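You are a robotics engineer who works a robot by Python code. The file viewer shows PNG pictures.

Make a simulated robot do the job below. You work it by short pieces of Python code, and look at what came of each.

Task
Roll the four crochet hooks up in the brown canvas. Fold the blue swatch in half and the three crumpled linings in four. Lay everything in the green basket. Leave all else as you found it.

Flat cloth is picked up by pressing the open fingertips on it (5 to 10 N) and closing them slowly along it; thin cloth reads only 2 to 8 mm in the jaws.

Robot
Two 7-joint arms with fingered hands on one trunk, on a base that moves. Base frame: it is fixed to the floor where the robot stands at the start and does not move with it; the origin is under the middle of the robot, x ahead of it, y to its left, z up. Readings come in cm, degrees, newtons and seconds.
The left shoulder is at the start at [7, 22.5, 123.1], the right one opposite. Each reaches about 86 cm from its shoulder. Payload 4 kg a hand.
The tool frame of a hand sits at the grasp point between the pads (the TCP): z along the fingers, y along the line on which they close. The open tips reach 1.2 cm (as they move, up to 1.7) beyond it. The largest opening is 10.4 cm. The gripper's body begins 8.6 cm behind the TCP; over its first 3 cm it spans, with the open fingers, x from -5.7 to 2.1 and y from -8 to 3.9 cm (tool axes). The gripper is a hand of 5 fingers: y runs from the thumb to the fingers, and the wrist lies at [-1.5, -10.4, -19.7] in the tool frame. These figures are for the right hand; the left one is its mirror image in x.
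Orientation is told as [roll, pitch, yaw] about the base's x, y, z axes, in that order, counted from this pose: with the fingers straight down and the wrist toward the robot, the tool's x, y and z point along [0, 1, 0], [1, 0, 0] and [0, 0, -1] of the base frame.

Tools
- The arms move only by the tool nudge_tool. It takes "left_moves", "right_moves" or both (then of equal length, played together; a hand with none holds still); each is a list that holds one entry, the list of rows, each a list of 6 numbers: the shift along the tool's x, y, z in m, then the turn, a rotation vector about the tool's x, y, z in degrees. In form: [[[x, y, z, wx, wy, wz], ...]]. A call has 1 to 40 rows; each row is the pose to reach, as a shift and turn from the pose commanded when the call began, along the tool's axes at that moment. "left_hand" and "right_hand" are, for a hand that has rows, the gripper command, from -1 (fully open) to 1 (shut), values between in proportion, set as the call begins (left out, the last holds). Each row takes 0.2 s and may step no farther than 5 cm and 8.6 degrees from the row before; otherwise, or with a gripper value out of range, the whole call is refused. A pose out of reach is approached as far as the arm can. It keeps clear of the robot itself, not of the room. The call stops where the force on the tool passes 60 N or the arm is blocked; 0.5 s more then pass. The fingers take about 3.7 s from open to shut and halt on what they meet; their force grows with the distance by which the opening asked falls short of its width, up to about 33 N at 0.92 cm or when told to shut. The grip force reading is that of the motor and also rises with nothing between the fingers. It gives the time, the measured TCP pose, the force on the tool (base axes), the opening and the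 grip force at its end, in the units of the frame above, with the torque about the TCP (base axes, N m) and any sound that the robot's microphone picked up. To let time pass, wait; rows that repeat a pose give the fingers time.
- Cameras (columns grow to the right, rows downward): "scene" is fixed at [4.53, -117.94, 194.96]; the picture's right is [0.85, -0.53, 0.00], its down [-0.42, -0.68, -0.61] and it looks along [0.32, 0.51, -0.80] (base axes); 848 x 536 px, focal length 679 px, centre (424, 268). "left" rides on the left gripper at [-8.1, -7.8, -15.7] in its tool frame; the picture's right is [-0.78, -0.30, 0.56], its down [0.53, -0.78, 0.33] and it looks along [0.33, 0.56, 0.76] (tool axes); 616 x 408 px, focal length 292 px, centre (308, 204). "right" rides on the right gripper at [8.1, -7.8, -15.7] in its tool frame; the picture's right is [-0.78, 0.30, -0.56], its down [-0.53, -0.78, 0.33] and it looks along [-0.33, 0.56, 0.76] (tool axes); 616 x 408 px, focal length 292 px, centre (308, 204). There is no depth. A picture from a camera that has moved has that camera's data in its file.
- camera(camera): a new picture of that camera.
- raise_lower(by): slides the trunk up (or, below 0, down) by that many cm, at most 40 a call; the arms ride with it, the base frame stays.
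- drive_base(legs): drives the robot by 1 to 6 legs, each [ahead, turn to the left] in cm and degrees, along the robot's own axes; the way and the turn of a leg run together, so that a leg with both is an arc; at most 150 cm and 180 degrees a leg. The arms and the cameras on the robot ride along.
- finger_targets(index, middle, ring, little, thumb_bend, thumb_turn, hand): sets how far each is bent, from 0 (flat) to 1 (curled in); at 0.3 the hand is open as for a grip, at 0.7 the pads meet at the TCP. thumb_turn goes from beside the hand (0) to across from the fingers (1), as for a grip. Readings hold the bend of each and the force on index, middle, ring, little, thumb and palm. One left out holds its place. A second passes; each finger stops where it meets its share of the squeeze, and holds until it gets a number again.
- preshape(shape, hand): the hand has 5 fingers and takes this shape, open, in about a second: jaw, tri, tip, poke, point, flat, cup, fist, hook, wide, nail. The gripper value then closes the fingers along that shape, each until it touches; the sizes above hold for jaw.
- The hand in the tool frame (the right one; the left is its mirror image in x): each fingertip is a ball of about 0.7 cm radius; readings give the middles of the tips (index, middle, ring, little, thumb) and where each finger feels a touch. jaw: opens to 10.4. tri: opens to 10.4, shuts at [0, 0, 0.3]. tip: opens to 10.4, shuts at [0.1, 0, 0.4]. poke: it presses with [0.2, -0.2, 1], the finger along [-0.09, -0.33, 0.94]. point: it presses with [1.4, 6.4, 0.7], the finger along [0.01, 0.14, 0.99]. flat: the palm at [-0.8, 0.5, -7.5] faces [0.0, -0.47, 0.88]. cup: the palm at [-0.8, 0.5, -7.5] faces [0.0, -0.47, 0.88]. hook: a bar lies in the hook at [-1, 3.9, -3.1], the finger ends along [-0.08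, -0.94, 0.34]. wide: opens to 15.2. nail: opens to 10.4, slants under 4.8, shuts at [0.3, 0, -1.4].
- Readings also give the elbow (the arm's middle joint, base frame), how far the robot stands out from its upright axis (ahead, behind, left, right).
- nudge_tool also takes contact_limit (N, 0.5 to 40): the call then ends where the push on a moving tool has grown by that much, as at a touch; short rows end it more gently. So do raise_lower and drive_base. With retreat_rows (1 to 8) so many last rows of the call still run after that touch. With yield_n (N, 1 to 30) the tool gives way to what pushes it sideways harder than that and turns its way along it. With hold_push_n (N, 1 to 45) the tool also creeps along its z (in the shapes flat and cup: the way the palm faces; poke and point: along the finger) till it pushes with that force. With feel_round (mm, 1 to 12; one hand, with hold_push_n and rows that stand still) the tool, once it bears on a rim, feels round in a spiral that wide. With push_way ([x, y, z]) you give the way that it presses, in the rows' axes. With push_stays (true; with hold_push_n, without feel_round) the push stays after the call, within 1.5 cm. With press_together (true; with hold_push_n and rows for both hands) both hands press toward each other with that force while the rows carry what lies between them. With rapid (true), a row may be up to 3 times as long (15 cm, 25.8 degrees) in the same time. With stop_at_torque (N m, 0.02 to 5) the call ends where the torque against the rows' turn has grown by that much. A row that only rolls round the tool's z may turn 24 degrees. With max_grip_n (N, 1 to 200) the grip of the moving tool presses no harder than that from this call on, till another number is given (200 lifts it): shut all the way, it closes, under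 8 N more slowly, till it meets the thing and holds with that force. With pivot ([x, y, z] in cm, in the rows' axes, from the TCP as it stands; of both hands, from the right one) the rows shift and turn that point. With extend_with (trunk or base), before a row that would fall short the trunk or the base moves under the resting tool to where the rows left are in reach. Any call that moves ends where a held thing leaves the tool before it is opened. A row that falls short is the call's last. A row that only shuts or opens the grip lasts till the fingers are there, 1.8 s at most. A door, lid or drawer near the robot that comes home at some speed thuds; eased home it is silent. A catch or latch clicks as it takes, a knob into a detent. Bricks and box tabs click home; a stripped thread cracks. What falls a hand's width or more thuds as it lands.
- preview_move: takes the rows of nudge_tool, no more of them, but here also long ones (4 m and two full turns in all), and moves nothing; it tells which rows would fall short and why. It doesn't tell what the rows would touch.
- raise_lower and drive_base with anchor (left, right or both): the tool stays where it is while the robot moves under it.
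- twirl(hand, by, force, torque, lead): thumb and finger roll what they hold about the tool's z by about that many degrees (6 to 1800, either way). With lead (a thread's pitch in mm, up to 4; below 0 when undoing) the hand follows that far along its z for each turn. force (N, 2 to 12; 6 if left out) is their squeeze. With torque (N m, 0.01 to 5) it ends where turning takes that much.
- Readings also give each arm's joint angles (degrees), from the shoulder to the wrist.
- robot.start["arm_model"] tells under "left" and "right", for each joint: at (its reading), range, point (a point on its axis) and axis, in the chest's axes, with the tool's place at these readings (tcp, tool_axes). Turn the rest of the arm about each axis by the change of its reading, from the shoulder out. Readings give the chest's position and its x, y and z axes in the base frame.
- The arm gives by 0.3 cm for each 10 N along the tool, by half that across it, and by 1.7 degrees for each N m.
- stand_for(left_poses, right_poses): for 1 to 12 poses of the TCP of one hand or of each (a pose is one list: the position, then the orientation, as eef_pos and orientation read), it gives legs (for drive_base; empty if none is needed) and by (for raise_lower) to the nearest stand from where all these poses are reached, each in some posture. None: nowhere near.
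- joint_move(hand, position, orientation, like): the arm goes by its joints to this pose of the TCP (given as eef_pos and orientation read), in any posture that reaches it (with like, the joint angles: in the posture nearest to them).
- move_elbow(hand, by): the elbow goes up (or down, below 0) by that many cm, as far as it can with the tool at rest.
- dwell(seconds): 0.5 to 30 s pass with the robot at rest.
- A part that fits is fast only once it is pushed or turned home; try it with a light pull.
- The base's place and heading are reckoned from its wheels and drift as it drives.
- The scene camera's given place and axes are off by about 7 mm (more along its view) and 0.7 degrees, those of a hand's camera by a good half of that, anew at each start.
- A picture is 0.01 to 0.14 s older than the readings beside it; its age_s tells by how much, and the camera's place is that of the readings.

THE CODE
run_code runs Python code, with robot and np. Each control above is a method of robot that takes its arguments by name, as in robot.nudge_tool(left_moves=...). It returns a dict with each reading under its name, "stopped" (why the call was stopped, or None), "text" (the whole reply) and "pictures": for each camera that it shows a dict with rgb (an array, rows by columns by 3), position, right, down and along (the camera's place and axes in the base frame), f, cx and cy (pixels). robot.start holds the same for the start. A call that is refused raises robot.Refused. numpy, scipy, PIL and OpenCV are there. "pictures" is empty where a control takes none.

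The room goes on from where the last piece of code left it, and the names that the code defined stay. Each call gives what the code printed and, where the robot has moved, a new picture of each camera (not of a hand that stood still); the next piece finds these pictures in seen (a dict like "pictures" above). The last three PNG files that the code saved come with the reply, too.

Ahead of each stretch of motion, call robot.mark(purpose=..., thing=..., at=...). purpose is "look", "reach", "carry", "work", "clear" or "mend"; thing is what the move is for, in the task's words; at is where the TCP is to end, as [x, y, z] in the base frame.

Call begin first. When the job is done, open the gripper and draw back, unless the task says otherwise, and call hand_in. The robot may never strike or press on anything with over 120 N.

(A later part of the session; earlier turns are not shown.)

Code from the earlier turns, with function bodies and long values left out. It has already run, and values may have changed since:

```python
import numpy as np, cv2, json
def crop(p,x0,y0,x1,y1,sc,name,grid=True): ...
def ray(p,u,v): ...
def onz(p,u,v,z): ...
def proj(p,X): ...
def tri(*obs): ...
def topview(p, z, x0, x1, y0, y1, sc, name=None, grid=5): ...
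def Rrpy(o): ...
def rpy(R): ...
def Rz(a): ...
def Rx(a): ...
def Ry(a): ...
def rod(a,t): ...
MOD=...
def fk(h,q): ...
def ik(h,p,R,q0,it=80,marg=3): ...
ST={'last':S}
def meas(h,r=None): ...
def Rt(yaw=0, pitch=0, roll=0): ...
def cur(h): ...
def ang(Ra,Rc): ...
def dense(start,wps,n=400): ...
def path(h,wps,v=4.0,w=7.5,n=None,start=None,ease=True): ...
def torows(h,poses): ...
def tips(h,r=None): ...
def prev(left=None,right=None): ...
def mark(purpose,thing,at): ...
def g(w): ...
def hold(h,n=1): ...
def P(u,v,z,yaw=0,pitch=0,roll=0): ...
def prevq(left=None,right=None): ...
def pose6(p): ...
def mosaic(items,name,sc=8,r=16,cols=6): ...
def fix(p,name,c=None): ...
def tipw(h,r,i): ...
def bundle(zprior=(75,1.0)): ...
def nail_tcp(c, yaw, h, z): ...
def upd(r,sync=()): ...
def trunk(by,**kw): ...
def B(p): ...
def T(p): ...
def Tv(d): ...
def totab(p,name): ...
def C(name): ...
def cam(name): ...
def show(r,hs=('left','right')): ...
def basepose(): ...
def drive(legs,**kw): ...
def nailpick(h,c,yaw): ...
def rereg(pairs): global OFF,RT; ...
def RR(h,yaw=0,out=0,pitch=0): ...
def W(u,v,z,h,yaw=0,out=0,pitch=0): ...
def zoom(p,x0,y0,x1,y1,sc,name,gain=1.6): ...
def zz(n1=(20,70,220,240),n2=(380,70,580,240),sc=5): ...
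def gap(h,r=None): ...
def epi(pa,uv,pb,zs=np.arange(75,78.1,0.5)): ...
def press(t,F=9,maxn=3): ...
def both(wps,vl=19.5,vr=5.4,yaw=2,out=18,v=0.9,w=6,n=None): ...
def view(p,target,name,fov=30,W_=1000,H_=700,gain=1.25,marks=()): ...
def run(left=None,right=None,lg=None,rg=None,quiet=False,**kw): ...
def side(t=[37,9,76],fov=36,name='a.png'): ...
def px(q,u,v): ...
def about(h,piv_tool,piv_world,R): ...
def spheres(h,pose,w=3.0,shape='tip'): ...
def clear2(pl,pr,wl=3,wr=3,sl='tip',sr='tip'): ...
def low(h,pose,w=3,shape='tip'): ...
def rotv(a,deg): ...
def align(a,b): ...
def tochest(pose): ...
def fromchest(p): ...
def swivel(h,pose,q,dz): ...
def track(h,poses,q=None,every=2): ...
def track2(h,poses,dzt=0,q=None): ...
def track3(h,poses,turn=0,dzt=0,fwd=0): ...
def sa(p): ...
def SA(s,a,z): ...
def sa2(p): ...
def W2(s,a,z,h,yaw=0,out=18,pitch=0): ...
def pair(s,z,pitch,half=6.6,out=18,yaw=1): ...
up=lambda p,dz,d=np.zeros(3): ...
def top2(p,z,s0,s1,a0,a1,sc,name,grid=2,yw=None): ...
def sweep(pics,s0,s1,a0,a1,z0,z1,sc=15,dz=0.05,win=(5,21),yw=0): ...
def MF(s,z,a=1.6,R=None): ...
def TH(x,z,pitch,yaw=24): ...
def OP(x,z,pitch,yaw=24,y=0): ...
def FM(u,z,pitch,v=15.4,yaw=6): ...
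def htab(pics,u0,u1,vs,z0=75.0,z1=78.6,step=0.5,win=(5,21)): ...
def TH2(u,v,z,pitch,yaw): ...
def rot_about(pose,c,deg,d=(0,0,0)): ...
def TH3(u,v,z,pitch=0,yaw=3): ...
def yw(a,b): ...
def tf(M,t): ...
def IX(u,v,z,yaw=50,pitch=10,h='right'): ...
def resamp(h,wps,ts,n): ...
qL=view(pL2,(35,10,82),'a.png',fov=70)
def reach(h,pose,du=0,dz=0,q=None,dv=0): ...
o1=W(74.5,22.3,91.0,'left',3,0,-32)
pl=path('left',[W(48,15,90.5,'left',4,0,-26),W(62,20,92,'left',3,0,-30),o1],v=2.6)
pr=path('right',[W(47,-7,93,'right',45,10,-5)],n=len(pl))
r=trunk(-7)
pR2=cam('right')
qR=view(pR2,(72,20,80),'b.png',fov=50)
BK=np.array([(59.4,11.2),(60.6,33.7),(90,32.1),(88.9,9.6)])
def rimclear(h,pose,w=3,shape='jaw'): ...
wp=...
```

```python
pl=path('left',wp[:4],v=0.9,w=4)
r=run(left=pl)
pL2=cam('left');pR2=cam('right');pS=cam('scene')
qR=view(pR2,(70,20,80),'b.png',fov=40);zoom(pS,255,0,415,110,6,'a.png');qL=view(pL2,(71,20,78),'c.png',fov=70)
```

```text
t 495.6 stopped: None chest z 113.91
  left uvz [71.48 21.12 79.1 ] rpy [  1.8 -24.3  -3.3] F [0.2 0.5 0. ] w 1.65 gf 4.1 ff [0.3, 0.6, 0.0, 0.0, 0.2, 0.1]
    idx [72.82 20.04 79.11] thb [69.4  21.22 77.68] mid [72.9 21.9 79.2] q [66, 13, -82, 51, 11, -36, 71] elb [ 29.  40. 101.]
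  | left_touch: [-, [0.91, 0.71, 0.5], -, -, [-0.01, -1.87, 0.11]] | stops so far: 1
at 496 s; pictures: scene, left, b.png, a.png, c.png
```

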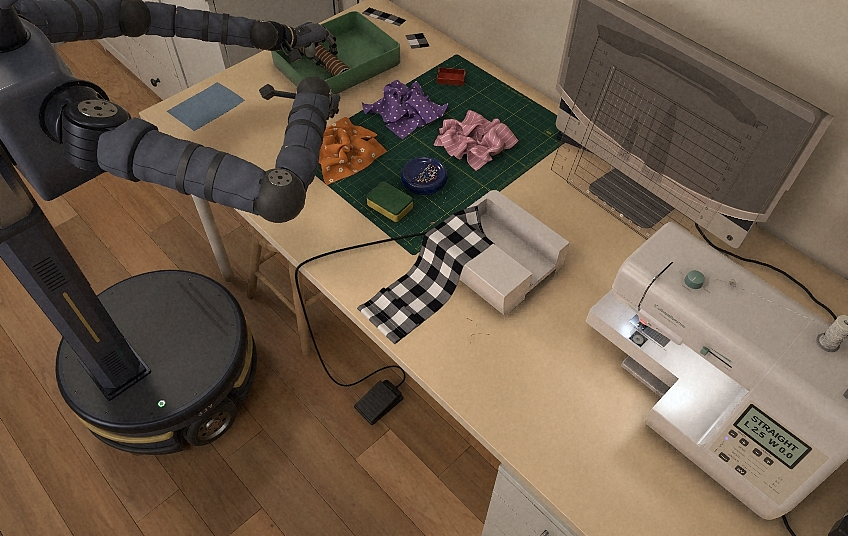

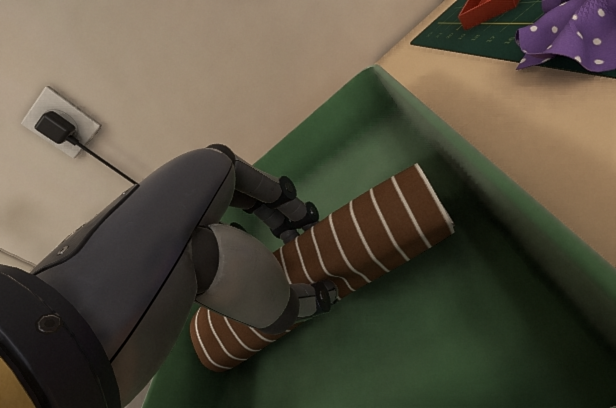

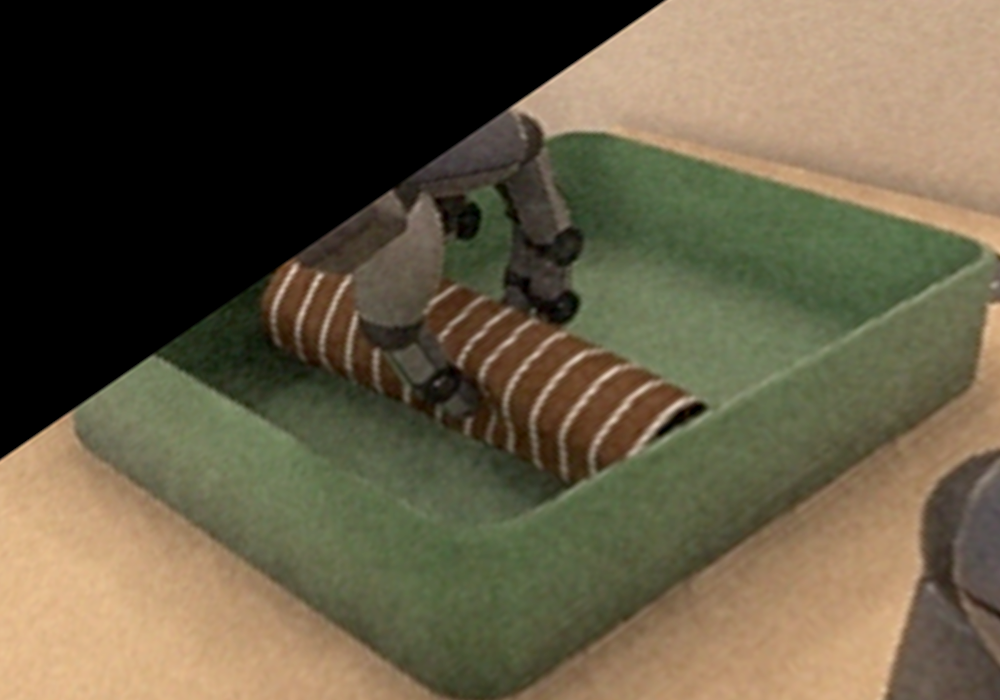

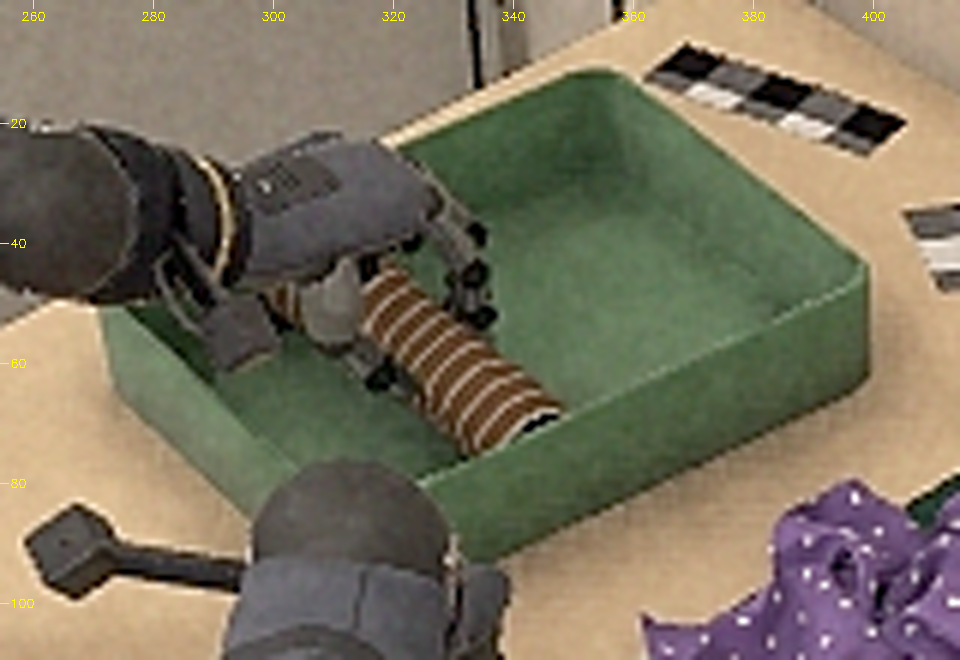

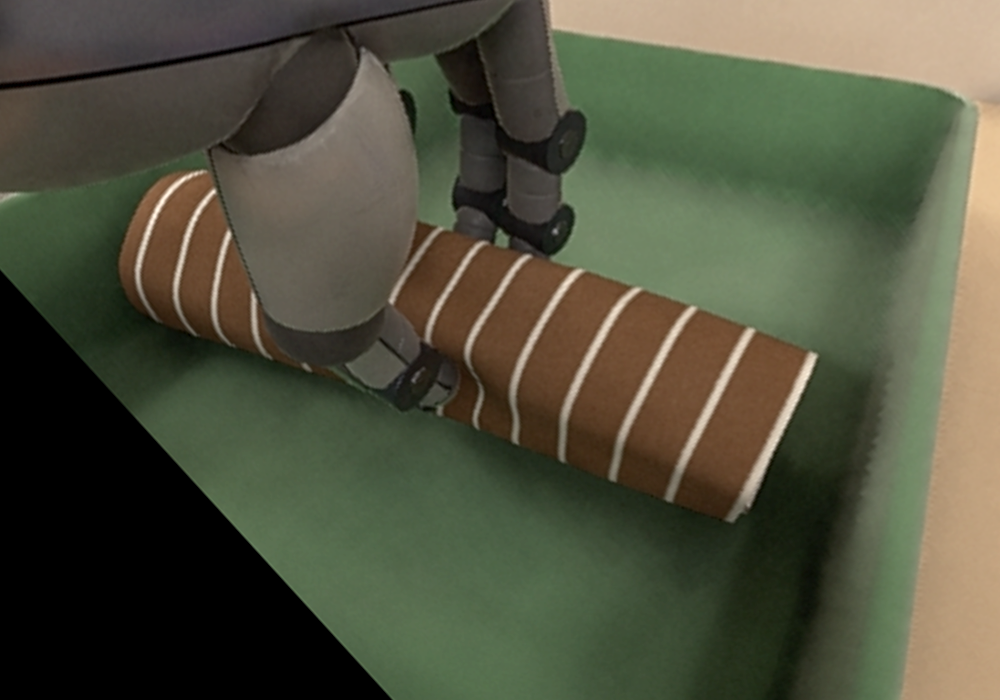

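```python
fin=W(67.4,21.3,77.05,'left',3,0,0)
pl=path('left',wp[4:]+[fin],v=0.8,w=4)
r=run(left=pl,contact_limit=6)
r=robot.dwell(seconds=0.5);upd(r);show(r,('left',))
pL2=cam('left');pR2=cam('right');pS=cam('scene')
qR=view(pR2,(68,20,79),'b.png',fov=40);qL=view(pL2,(68,20,77),'c.png',fov=70)
```

```text
t 498.2 stopped: None chest z 114.03
  left uvz [67.49 21.27 77.39] rpy [ 0.2 -0.5 -3. ] F [3.1 1.4 4.6] w 1.67 gf 3.9 ff [0.3, 1.0, 0.0, 0.0, 0.2, 0.0]
    idx [68.72 20.19 76.86] thb [65.04 21.4  77.12] mid [68.9 22.  76.9] q [71, 10, -83, 43, 50, -48, 40] elb [ 30.  38. 104.]
  | left_touch: [[-0.98, 0.68, 0.48], [0.94, 0.69, 0.47], -, -, -] | stops so far: 1
t 498.8 stopped: None chest z 114.02
  left uvz [67.47 21.27 77.39] rpy [ 0.3 -0.4 -3. ] F [2.9 1.3 4.4] w 1.67 gf 3.9 ff [0.3, 1.0, 0.0, 0.0, 0.3, 0.1]
    idx [68.7  20.2  76.85] thb [65.02 21.41 77.12] mid [68.9 22.  76.9] q [71, 10, -83, 43, 50, -48, 40] elb [ 30.  38. 104.]
  | left_touch: [[-1.08, 0.73, 0.49], [0.91, 0.7, 0.5], -, -, -] | stops so far: 1
at 499 s; pictures: scene, left, b.png, c.png
```

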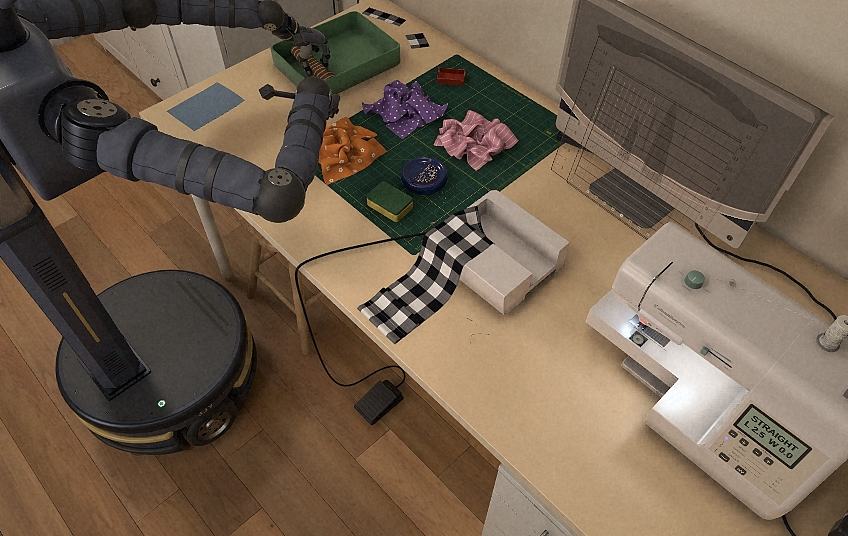

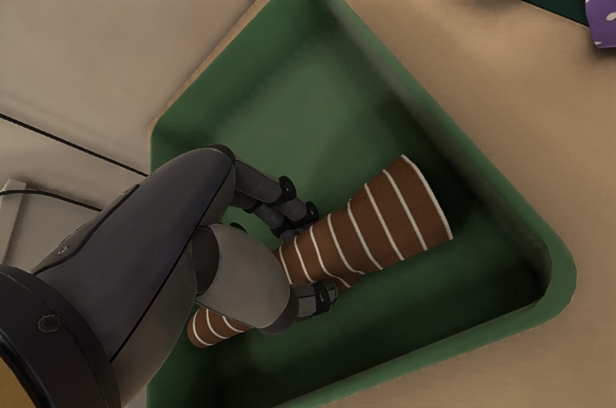

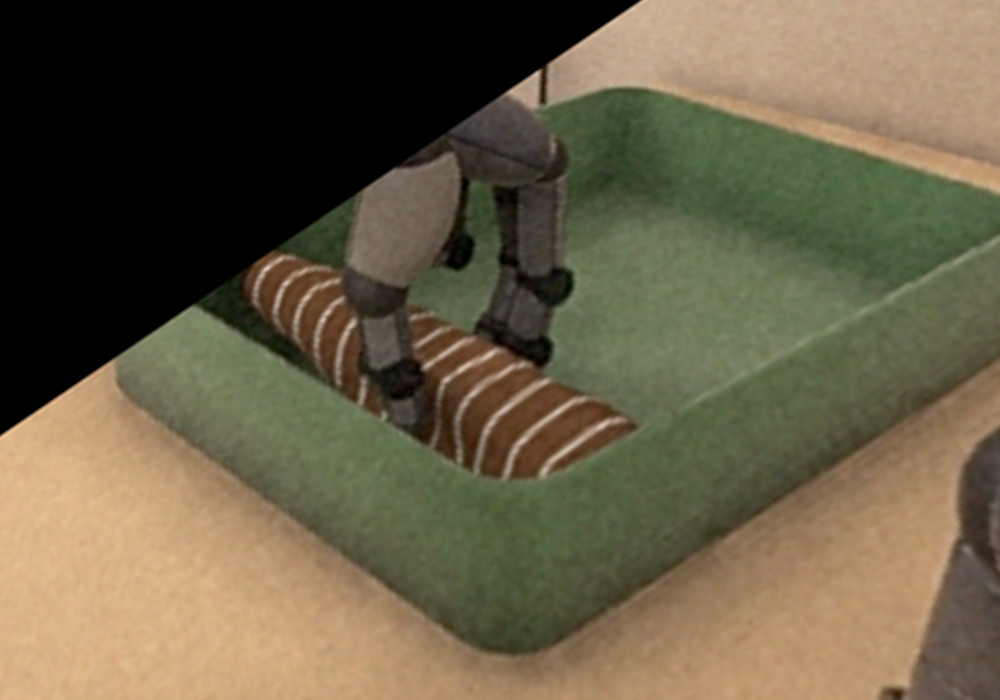

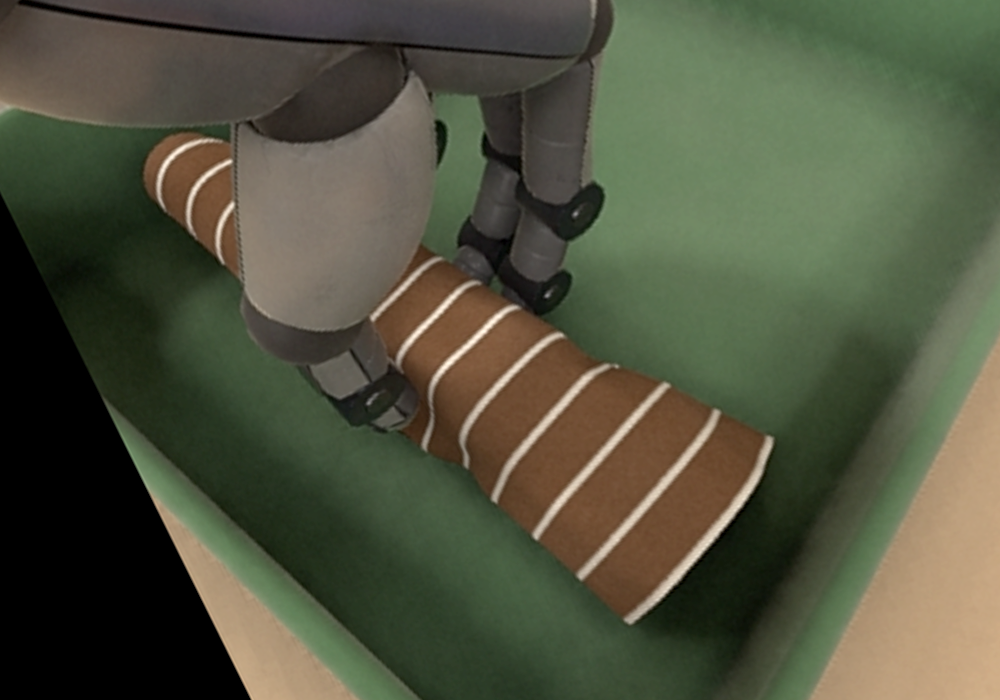

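```python
c=cur('left');c=(np.array([67.55,21.3,77.4]),c[1])
sw=W(36.9,30.23,80.5,'left',-7,0,0)
mark('clear','brown canvas roll',c[0]+[0,0,8])
r=run(left=[c]*4+path('left',[up(c,3),W(66,22,85,'left',3,0,-6)],start=c,v=1.5,n=7),lg=g(4.6),quiet=True)
pL3=cam('left');pR3=cam('right')
mark('reach','blue swatch',sw[0])
r=run(left=path('left',[W(58,24.5,88,'left',0,0,-8),W(43,29,86,'left',-5,0,-3),sw],v=2.8),lg=g(3.4))
pL2=cam('left');pS=cam('scene')
qL=view(pL3,(67,21,77),'a.png',fov=70);topview(pL2,75.1,22,52,16,44,30,'b.png',grid=2);zoom(pS,255,0,415,110,6,'c.png')
print(tips('left').round(2))
```

```text
t 504.8 stopped: None chest z 113.96
  left uvz [36.82 30.27 80.45] rpy [ 0.1 -0.4  7. ] F [0.  1.7 0.4] w 3.43 gf 0.1 ff [0.0, 0.0, 0.0, 0.0, 0.0, 0.0]
    idx [39.39 29.6  80.07] thb [34.35 30.01 80.19] mid [39.  31.5 80.1] q [63, 55, -90, 131, 26, -80, 88] elb [ 17.  60. 105.]
  | stops so far: 1
[[39.39 29.6  80.07]
 [39.04 31.46 80.08]
 [35.77 32.64 85.98]
 [35.55 33.71 86.69]
 [34.35 30.01 80.19]]
at 505 s; pictures: scene, left, a.png, b.png, c.png
```

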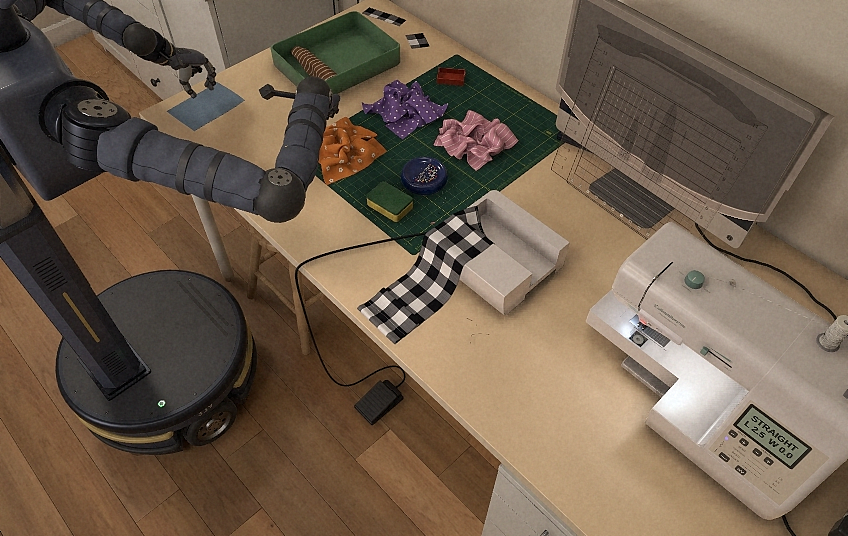

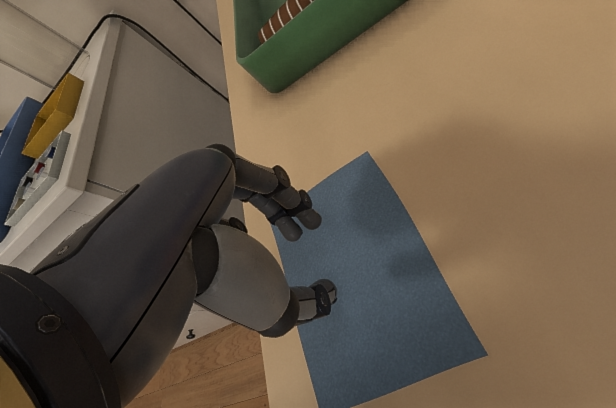

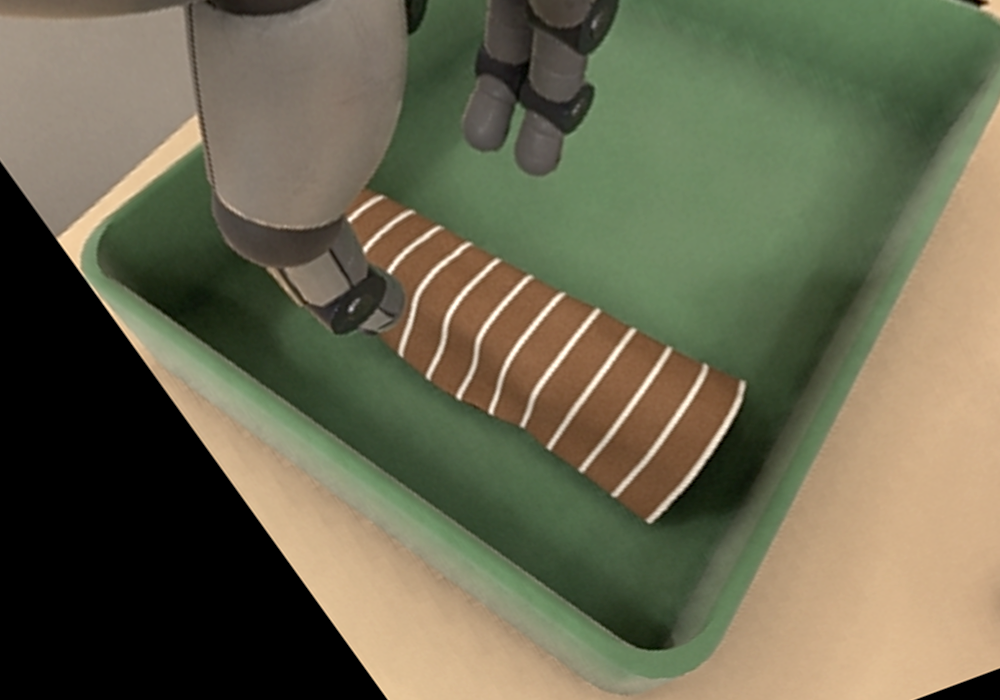

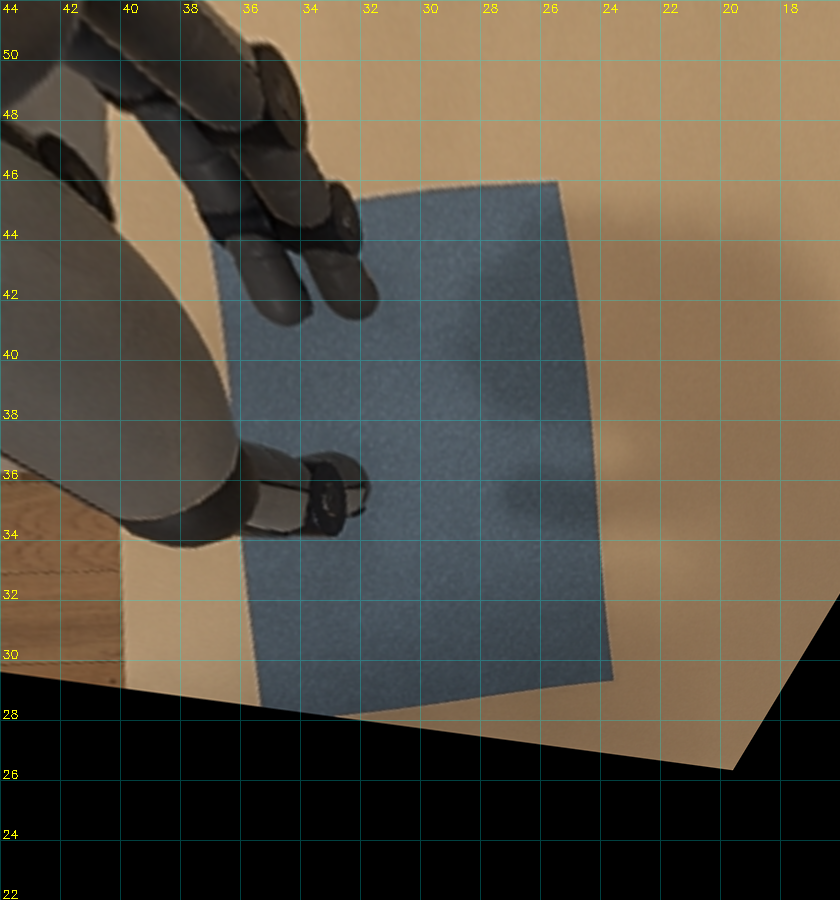

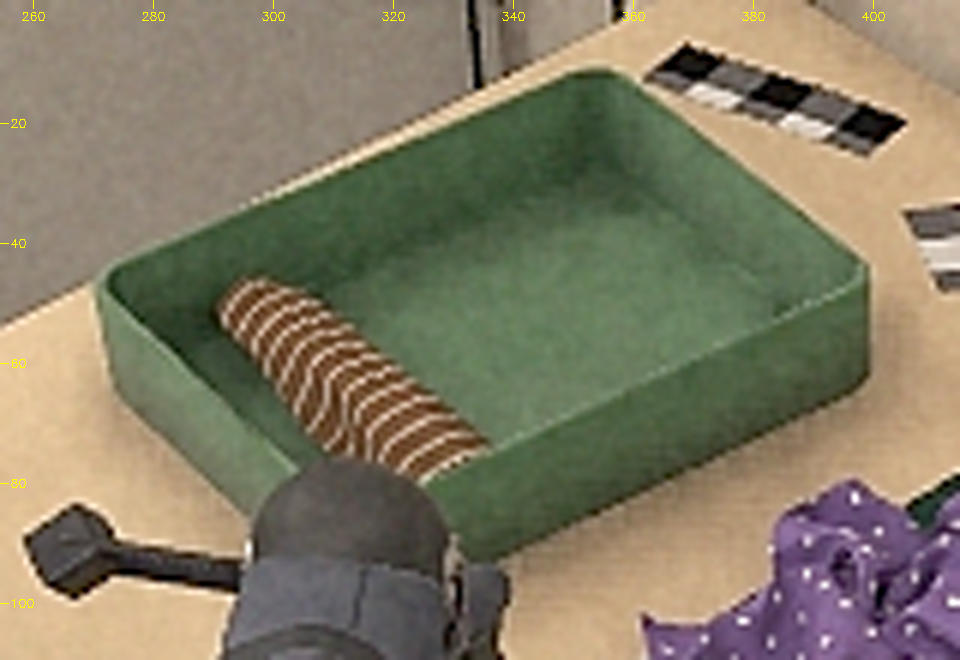

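```python
t=W(37.05,30.3,76.3,'left',-6.6,0,1)
r=run(left=path('left',[up(t,0.15)],n=6),quiet=True)
r=press({'left':t},8)
mark('work','blue swatch: fold in half',t[0]+[0,0,10])
r=run(left=hold('left',15),lg=1,max_grip_n=7.9,hold_push_n=7)
print(tips('left').round(2))
pL2=cam('left');qL=view(pL2,(37,30,76),'a.png',fov=70)
```

```text
t 507.7 stopped: None chest z 113.97
  left uvz [37.13 30.24 76.24] rpy [0.1 0.2 6.5] F [-0.3  0.3 10.7] w 3.26 gf 0.1 ff [0.0, 0.0, 0.1, 0.0, 1.2, 0.1]
    idx [39.69 29.54 75.83] thb [34.65 30.   76.01] mid [39.4 31.4 75.8] q [58, 54, -92, 125, 21, -75, 88] elb [ 16.  59. 103.]
  | left_touch: [-, -, -, -, [-0.31, -2.77, 1.2]] | stops so far: 1
t 512.7 stopped: None chest z 113.97
  left uvz [37.06 30.28 76.37] rpy [0.4 0.3 6.5] F [-1.7  2.2  7.5] w 0.0 gf 8.0 ff [0.1, 1.6, 0.1, 0.0, 0.0, 0.1]
    idx [37.49 29.35 75.99] thb [36.2  30.2  75.87] mid [37.3 31.  75.9] q [58, 54, -92, 126, 21, -76, 88] elb [ 16.  59. 103.]
  | left_touch: [-, [1.13, 0.18, 1.4], -, -, -] | stops so far: 1
[[37.49 29.35 75.99]
 [37.3  30.98 75.9 ]
 [36.42 32.73 82.94]
 [36.18 33.84 83.35]
 [36.2  30.2  75.87]]
at 513 s; pictures: scene, left, a.png
```

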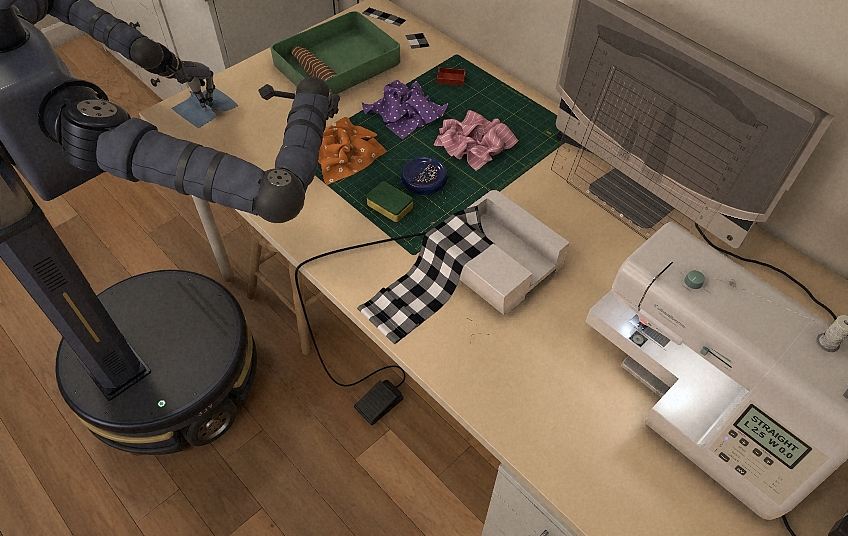

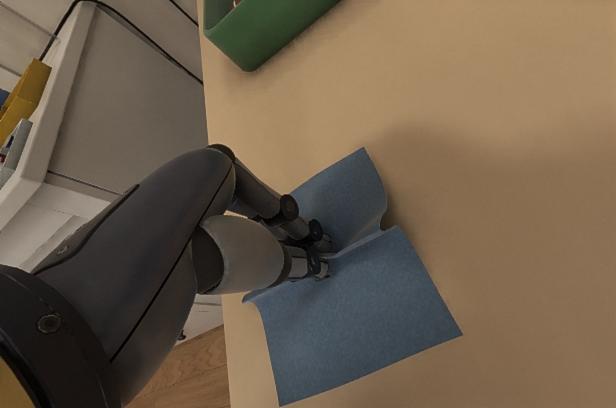

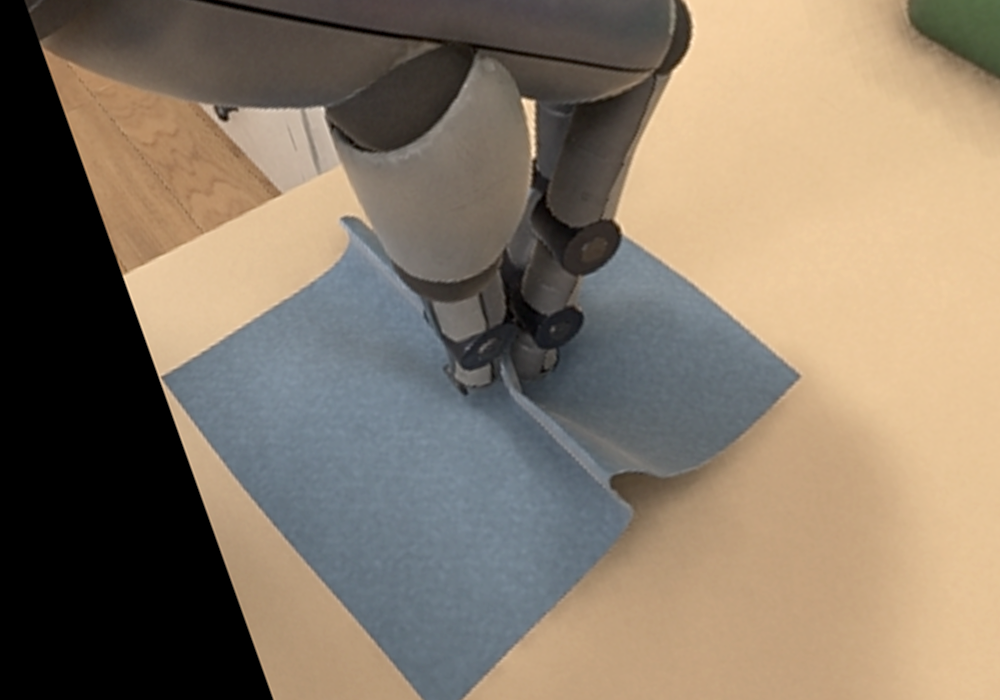

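```python
topview(pL2,75.1,22,52,16,44,30,'c.png',grid=2)
c=cur('left');w2=W(42,29,87.5,'left',-3,0,-20)
r=run(left=hold('left',1)+path('left',[up(c,4),W(38.5,30,84.5,'left',-6,0,-8),w2],v=1.4),lg=1,max_grip_n=11)
print(tips('left').round(2))
pL2=cam('left');pS=cam('scene');pR2=cam('right')
qL=view(pL2,(42,29,83),'a.png',fov=70);zoom(pS,170,30,300,140,8,'b.png')
```

```text
t 515.8 stopped: None chest z 113.91
  left uvz [41.89 28.99 87.38] rpy [ -0.9 -20.1   3.1] F [1.4 1.2 0.3] w 0.0 gf 10.5 ff [0.0, 0.0, 0.0, 0.0, 0.1, 0.1]
    idx [42.23 27.94 87.18] thb [41.35 28.9  86.57] mid [42.3 30.  87. ] q [64, 55, -88, 134, 9, -79, 88] elb [ 17.  60. 105.]
  | stops so far: 1
[[42.23 27.94 87.18]
 [42.27 29.96 87.03]
 [39.15 31.5  93.36]
 [38.84 32.62 93.68]
 [41.35 28.9  86.57]]
at 516 s; pictures: scene, left, c.png, a.png, b.png
```

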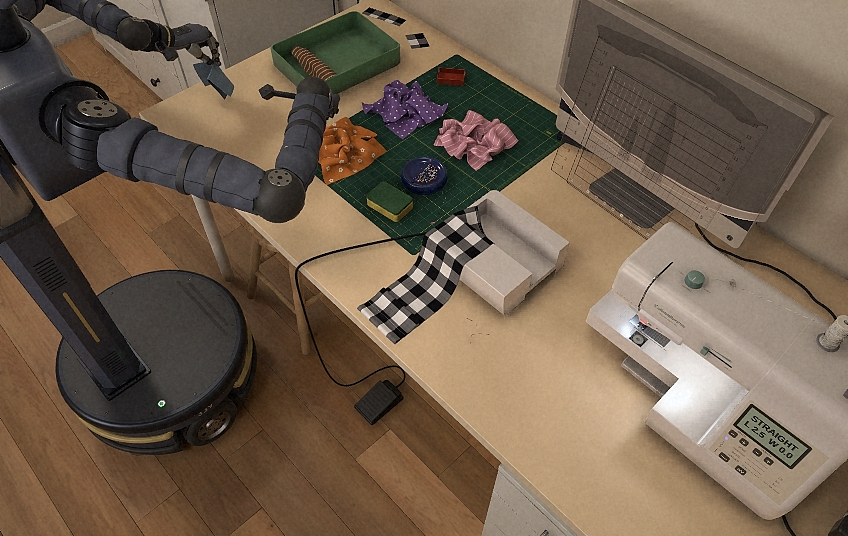

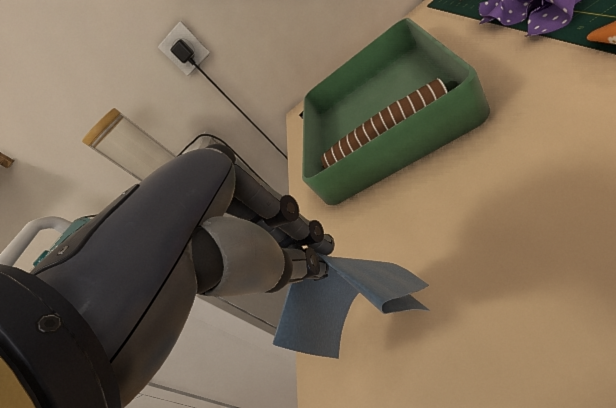

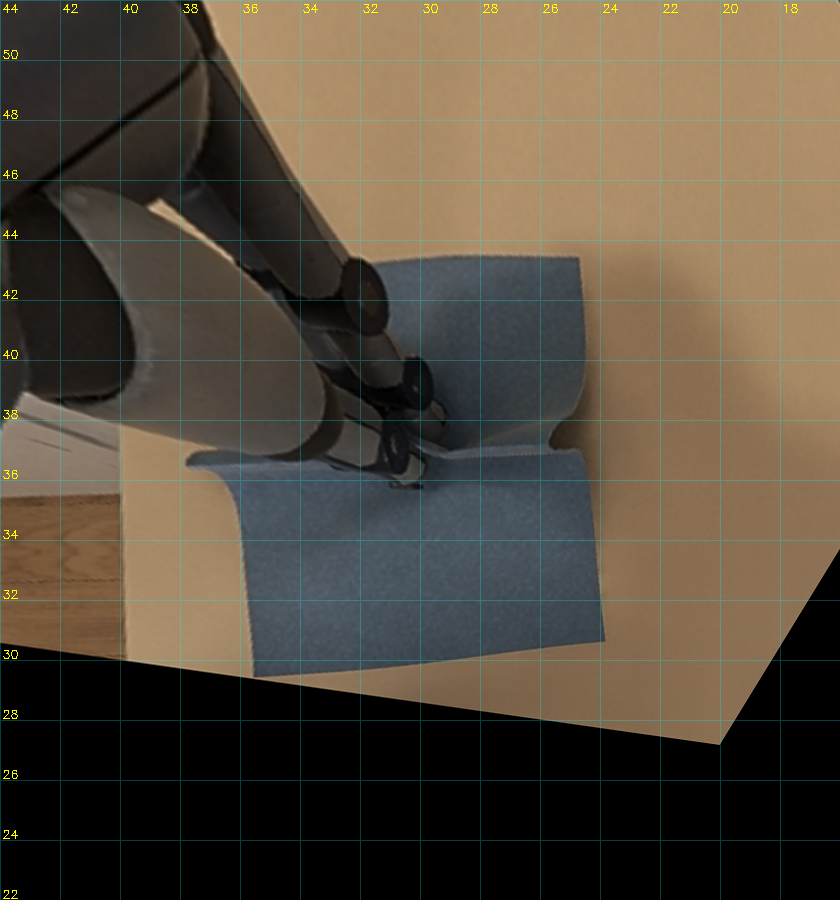

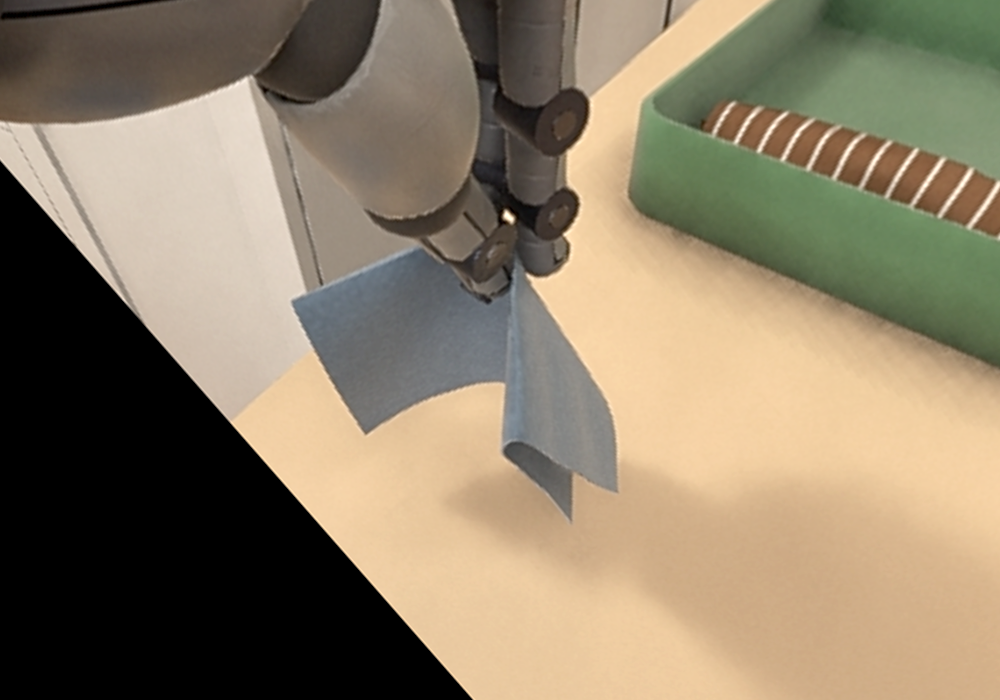

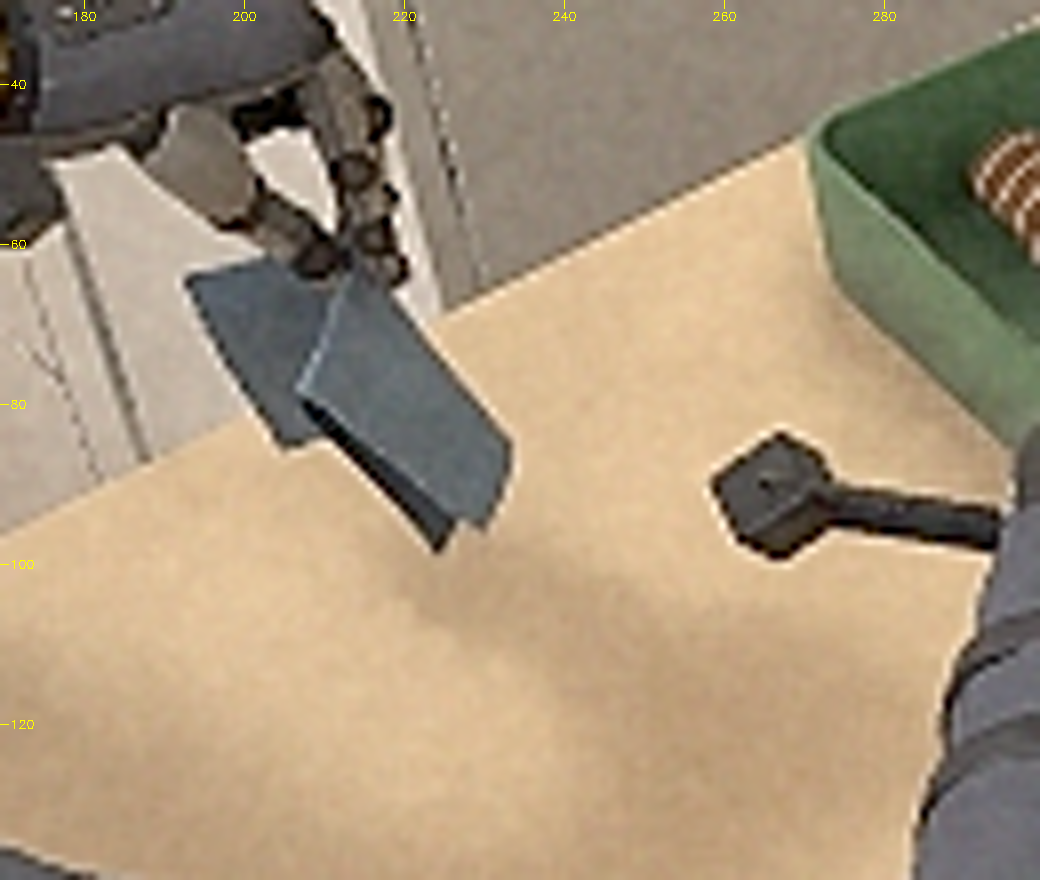

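```python
mark('carry','blue swatch to the green basket',cur('left')[0]+[8,0,0])
r=drive([[8,0]])
pL2=cam('left');pS=cam('scene');pR2=cam('right')
topview(pL2,81,50,100,0,44,18,'a.png',grid=5)
topview(pR2,75.3,40,100,-40,12,18,'b.png',grid=5)
topview(pS,75.3,40,100,-40,12,18,'c.png',grid=5)
```

```text
t 518.0 stopped: None chest z 113.9
  left uvz [49.98 29.25 87.26] rpy [ -0.9 -20.    3.2] F [1.2 2.3 0.8] w 0.0 gf 10.8 ff [0.1, 0.0, 0.1, 0.0, 0.0, 0.1]
    idx [50.32 28.19 87.06] thb [49.44 29.15 86.46] mid [50.4 30.2 86.9] q [64, 55, -88, 134, 9, -79, 88] elb [ 25.  60. 105.]
  right uvz [55.08 -6.74 85.96] rpy [ 6.5 -3.4 45.1] F [ 0.2 -0.1 -0.2] w 3.28 gf 0.1 ff [0.0, 0.0, 0.1, 0.1, 0.0, 0.0]
    idx [56.65 -5.07 85.7 ] thb [53.36 -8.41 85.59] mid [55.5 -8.1 90.4] q [68, 59, -77, 105, 84, -46, 0] elb [ 27. -39. 107.]
  | stops so far: 1
base (array([ 0.48, 10.64]), np.float64(1.51))
at 519 s; pictures: scene, right, left, a.png, b.png, c.png
```

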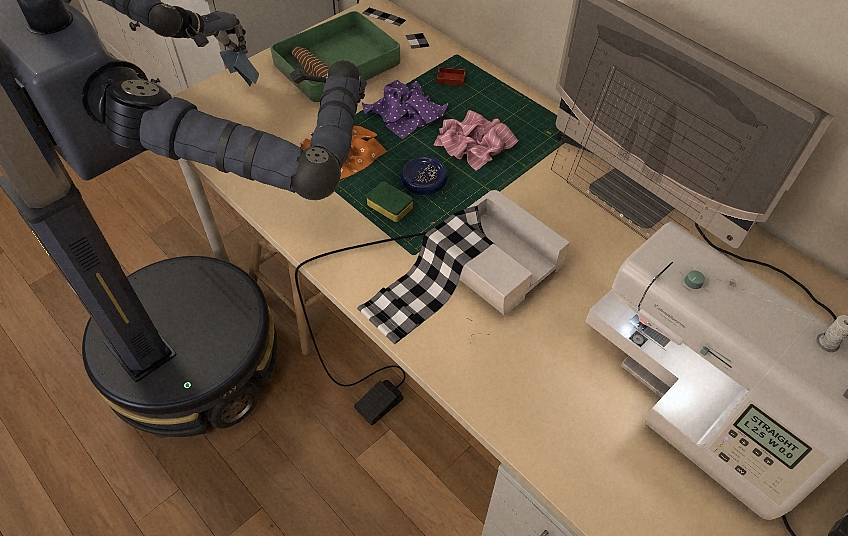

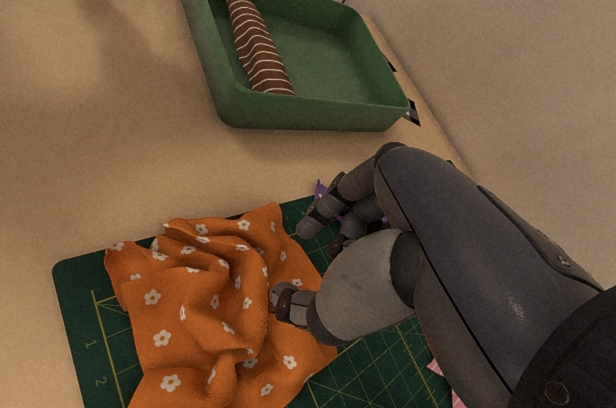

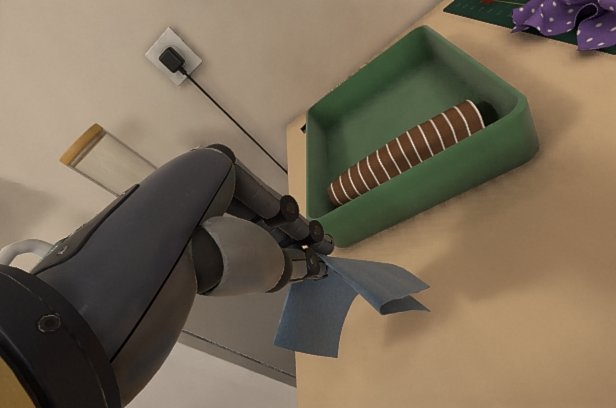

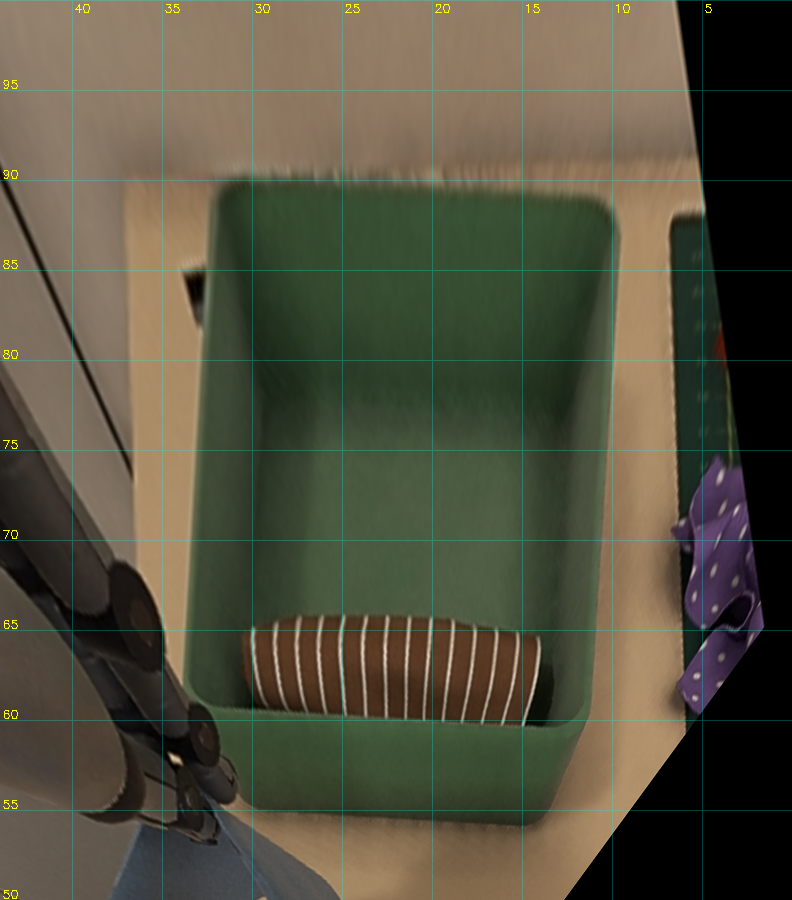

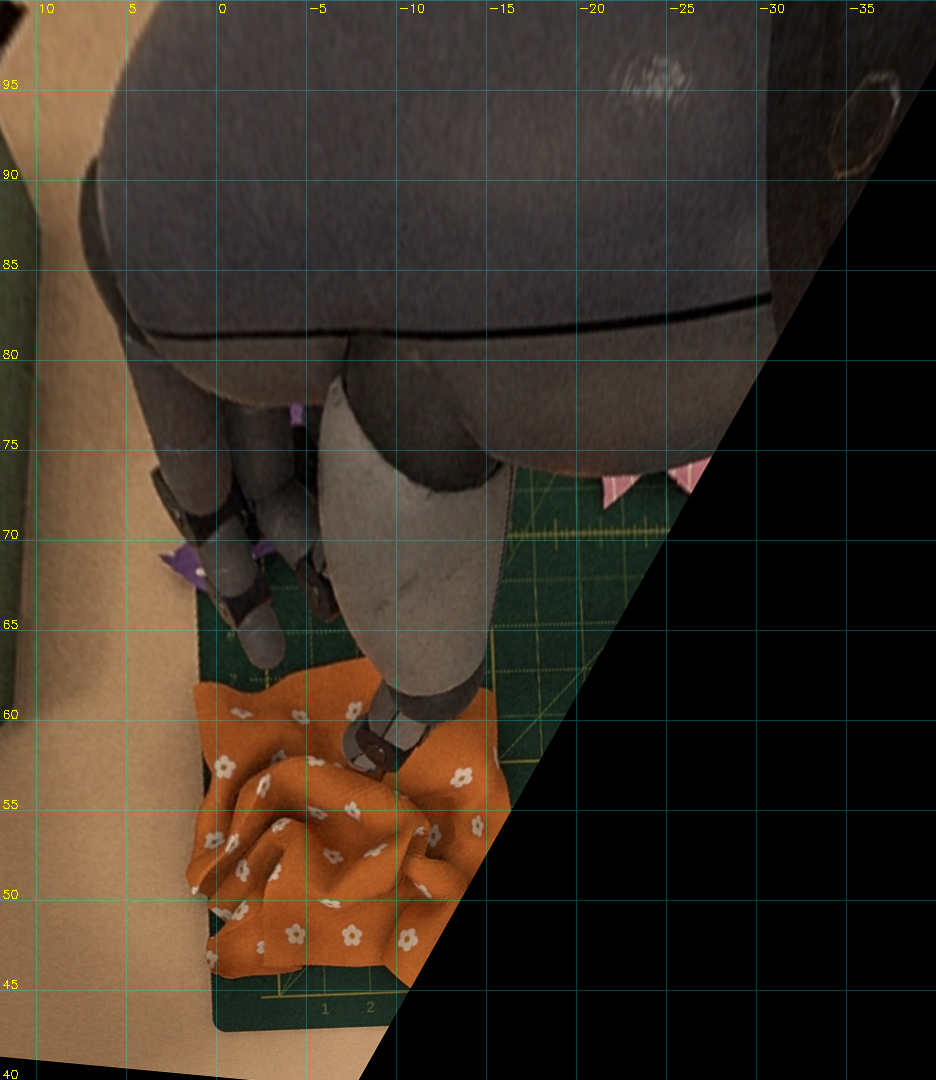

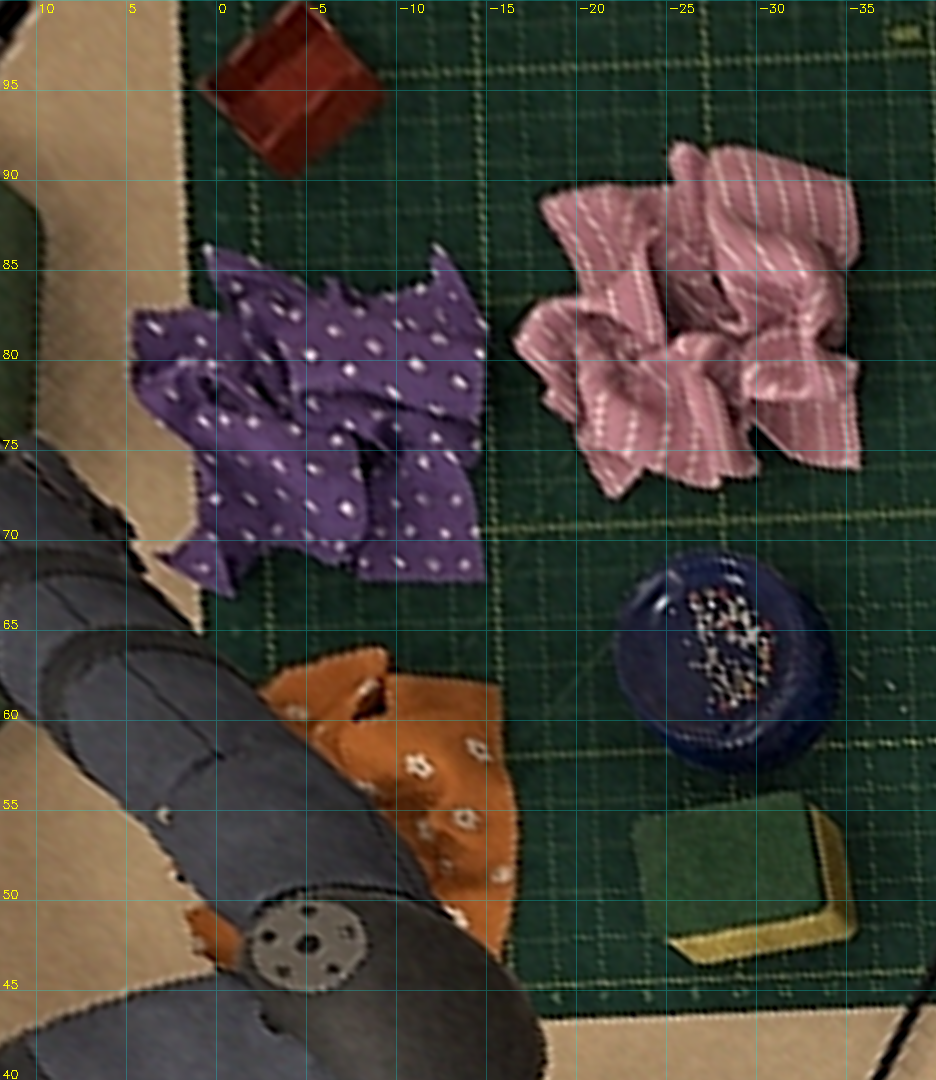

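```python
wp=[W(u,25.4,z,'left',3,0,p) for u,z,p in [(83,90,-36),(85.0,86,-42),(84.5,83.5,-44),(83,81.2,-45),(81.2,79.2,-45)]]
for dz in(0,-4):
    for p in wp:print(dz,rimclear('left',p,1),low('left',p,1,'jaw'),reach('left',p,0,dz))
qL=view(pL2,(50,29,83),'a.png',fov=70);zoom(pS,190,10,300,110,8,'b.png')
```

```text
0 9.0 88.11 ([73, 21, -85, 59, 4, -35, 78], 0.0, [37.0, 32.0, -9.0])
0 5.3 84.04 ([67, 15, -82, 46, -20, -27, 96], 0.0, [37.0, 29.0, -12.0])
0 3.2 81.52 ([64, 13, -81, 43, -32, -27, 107], 0.0, [36.0, 28.0, -14.0])
0 1.4 79.21 ([62, 14, -82, 45, -38, -30, 112], 0.0, [36.0, 29.0, -15.0])
0 -0.7 77.21 ([59, 16, -84, 49, -40, -33, 114], 0.0, [35.0, 30.0, -16.0])
-4 9.0 88.11 ([77, 22, -84, 62, 11, -37, 73], 0.0, [38.0, 33.0, -7.0])
-4 5.3 84.04 ([71, 17, -82, 52, -11, -30, 89], 0.0, [37.0, 30.0, -10.0])
-4 3.2 81.52 ([68, 17, -82, 51, -21, -30, 97], 0.0, [37.0, 30.0, -12.0])
-4 1.4 79.21 ([65, 18, -82, 53, -28, -32, 103], 0.0, [36.0, 31.0, -13.0])
-4 -0.7 77.21 ([62, 20, -83, 57, -30, -35, 105], 0.0, [35.0, 32.0, -14.0])
at 519 s; pictures: a.png, b.png
```

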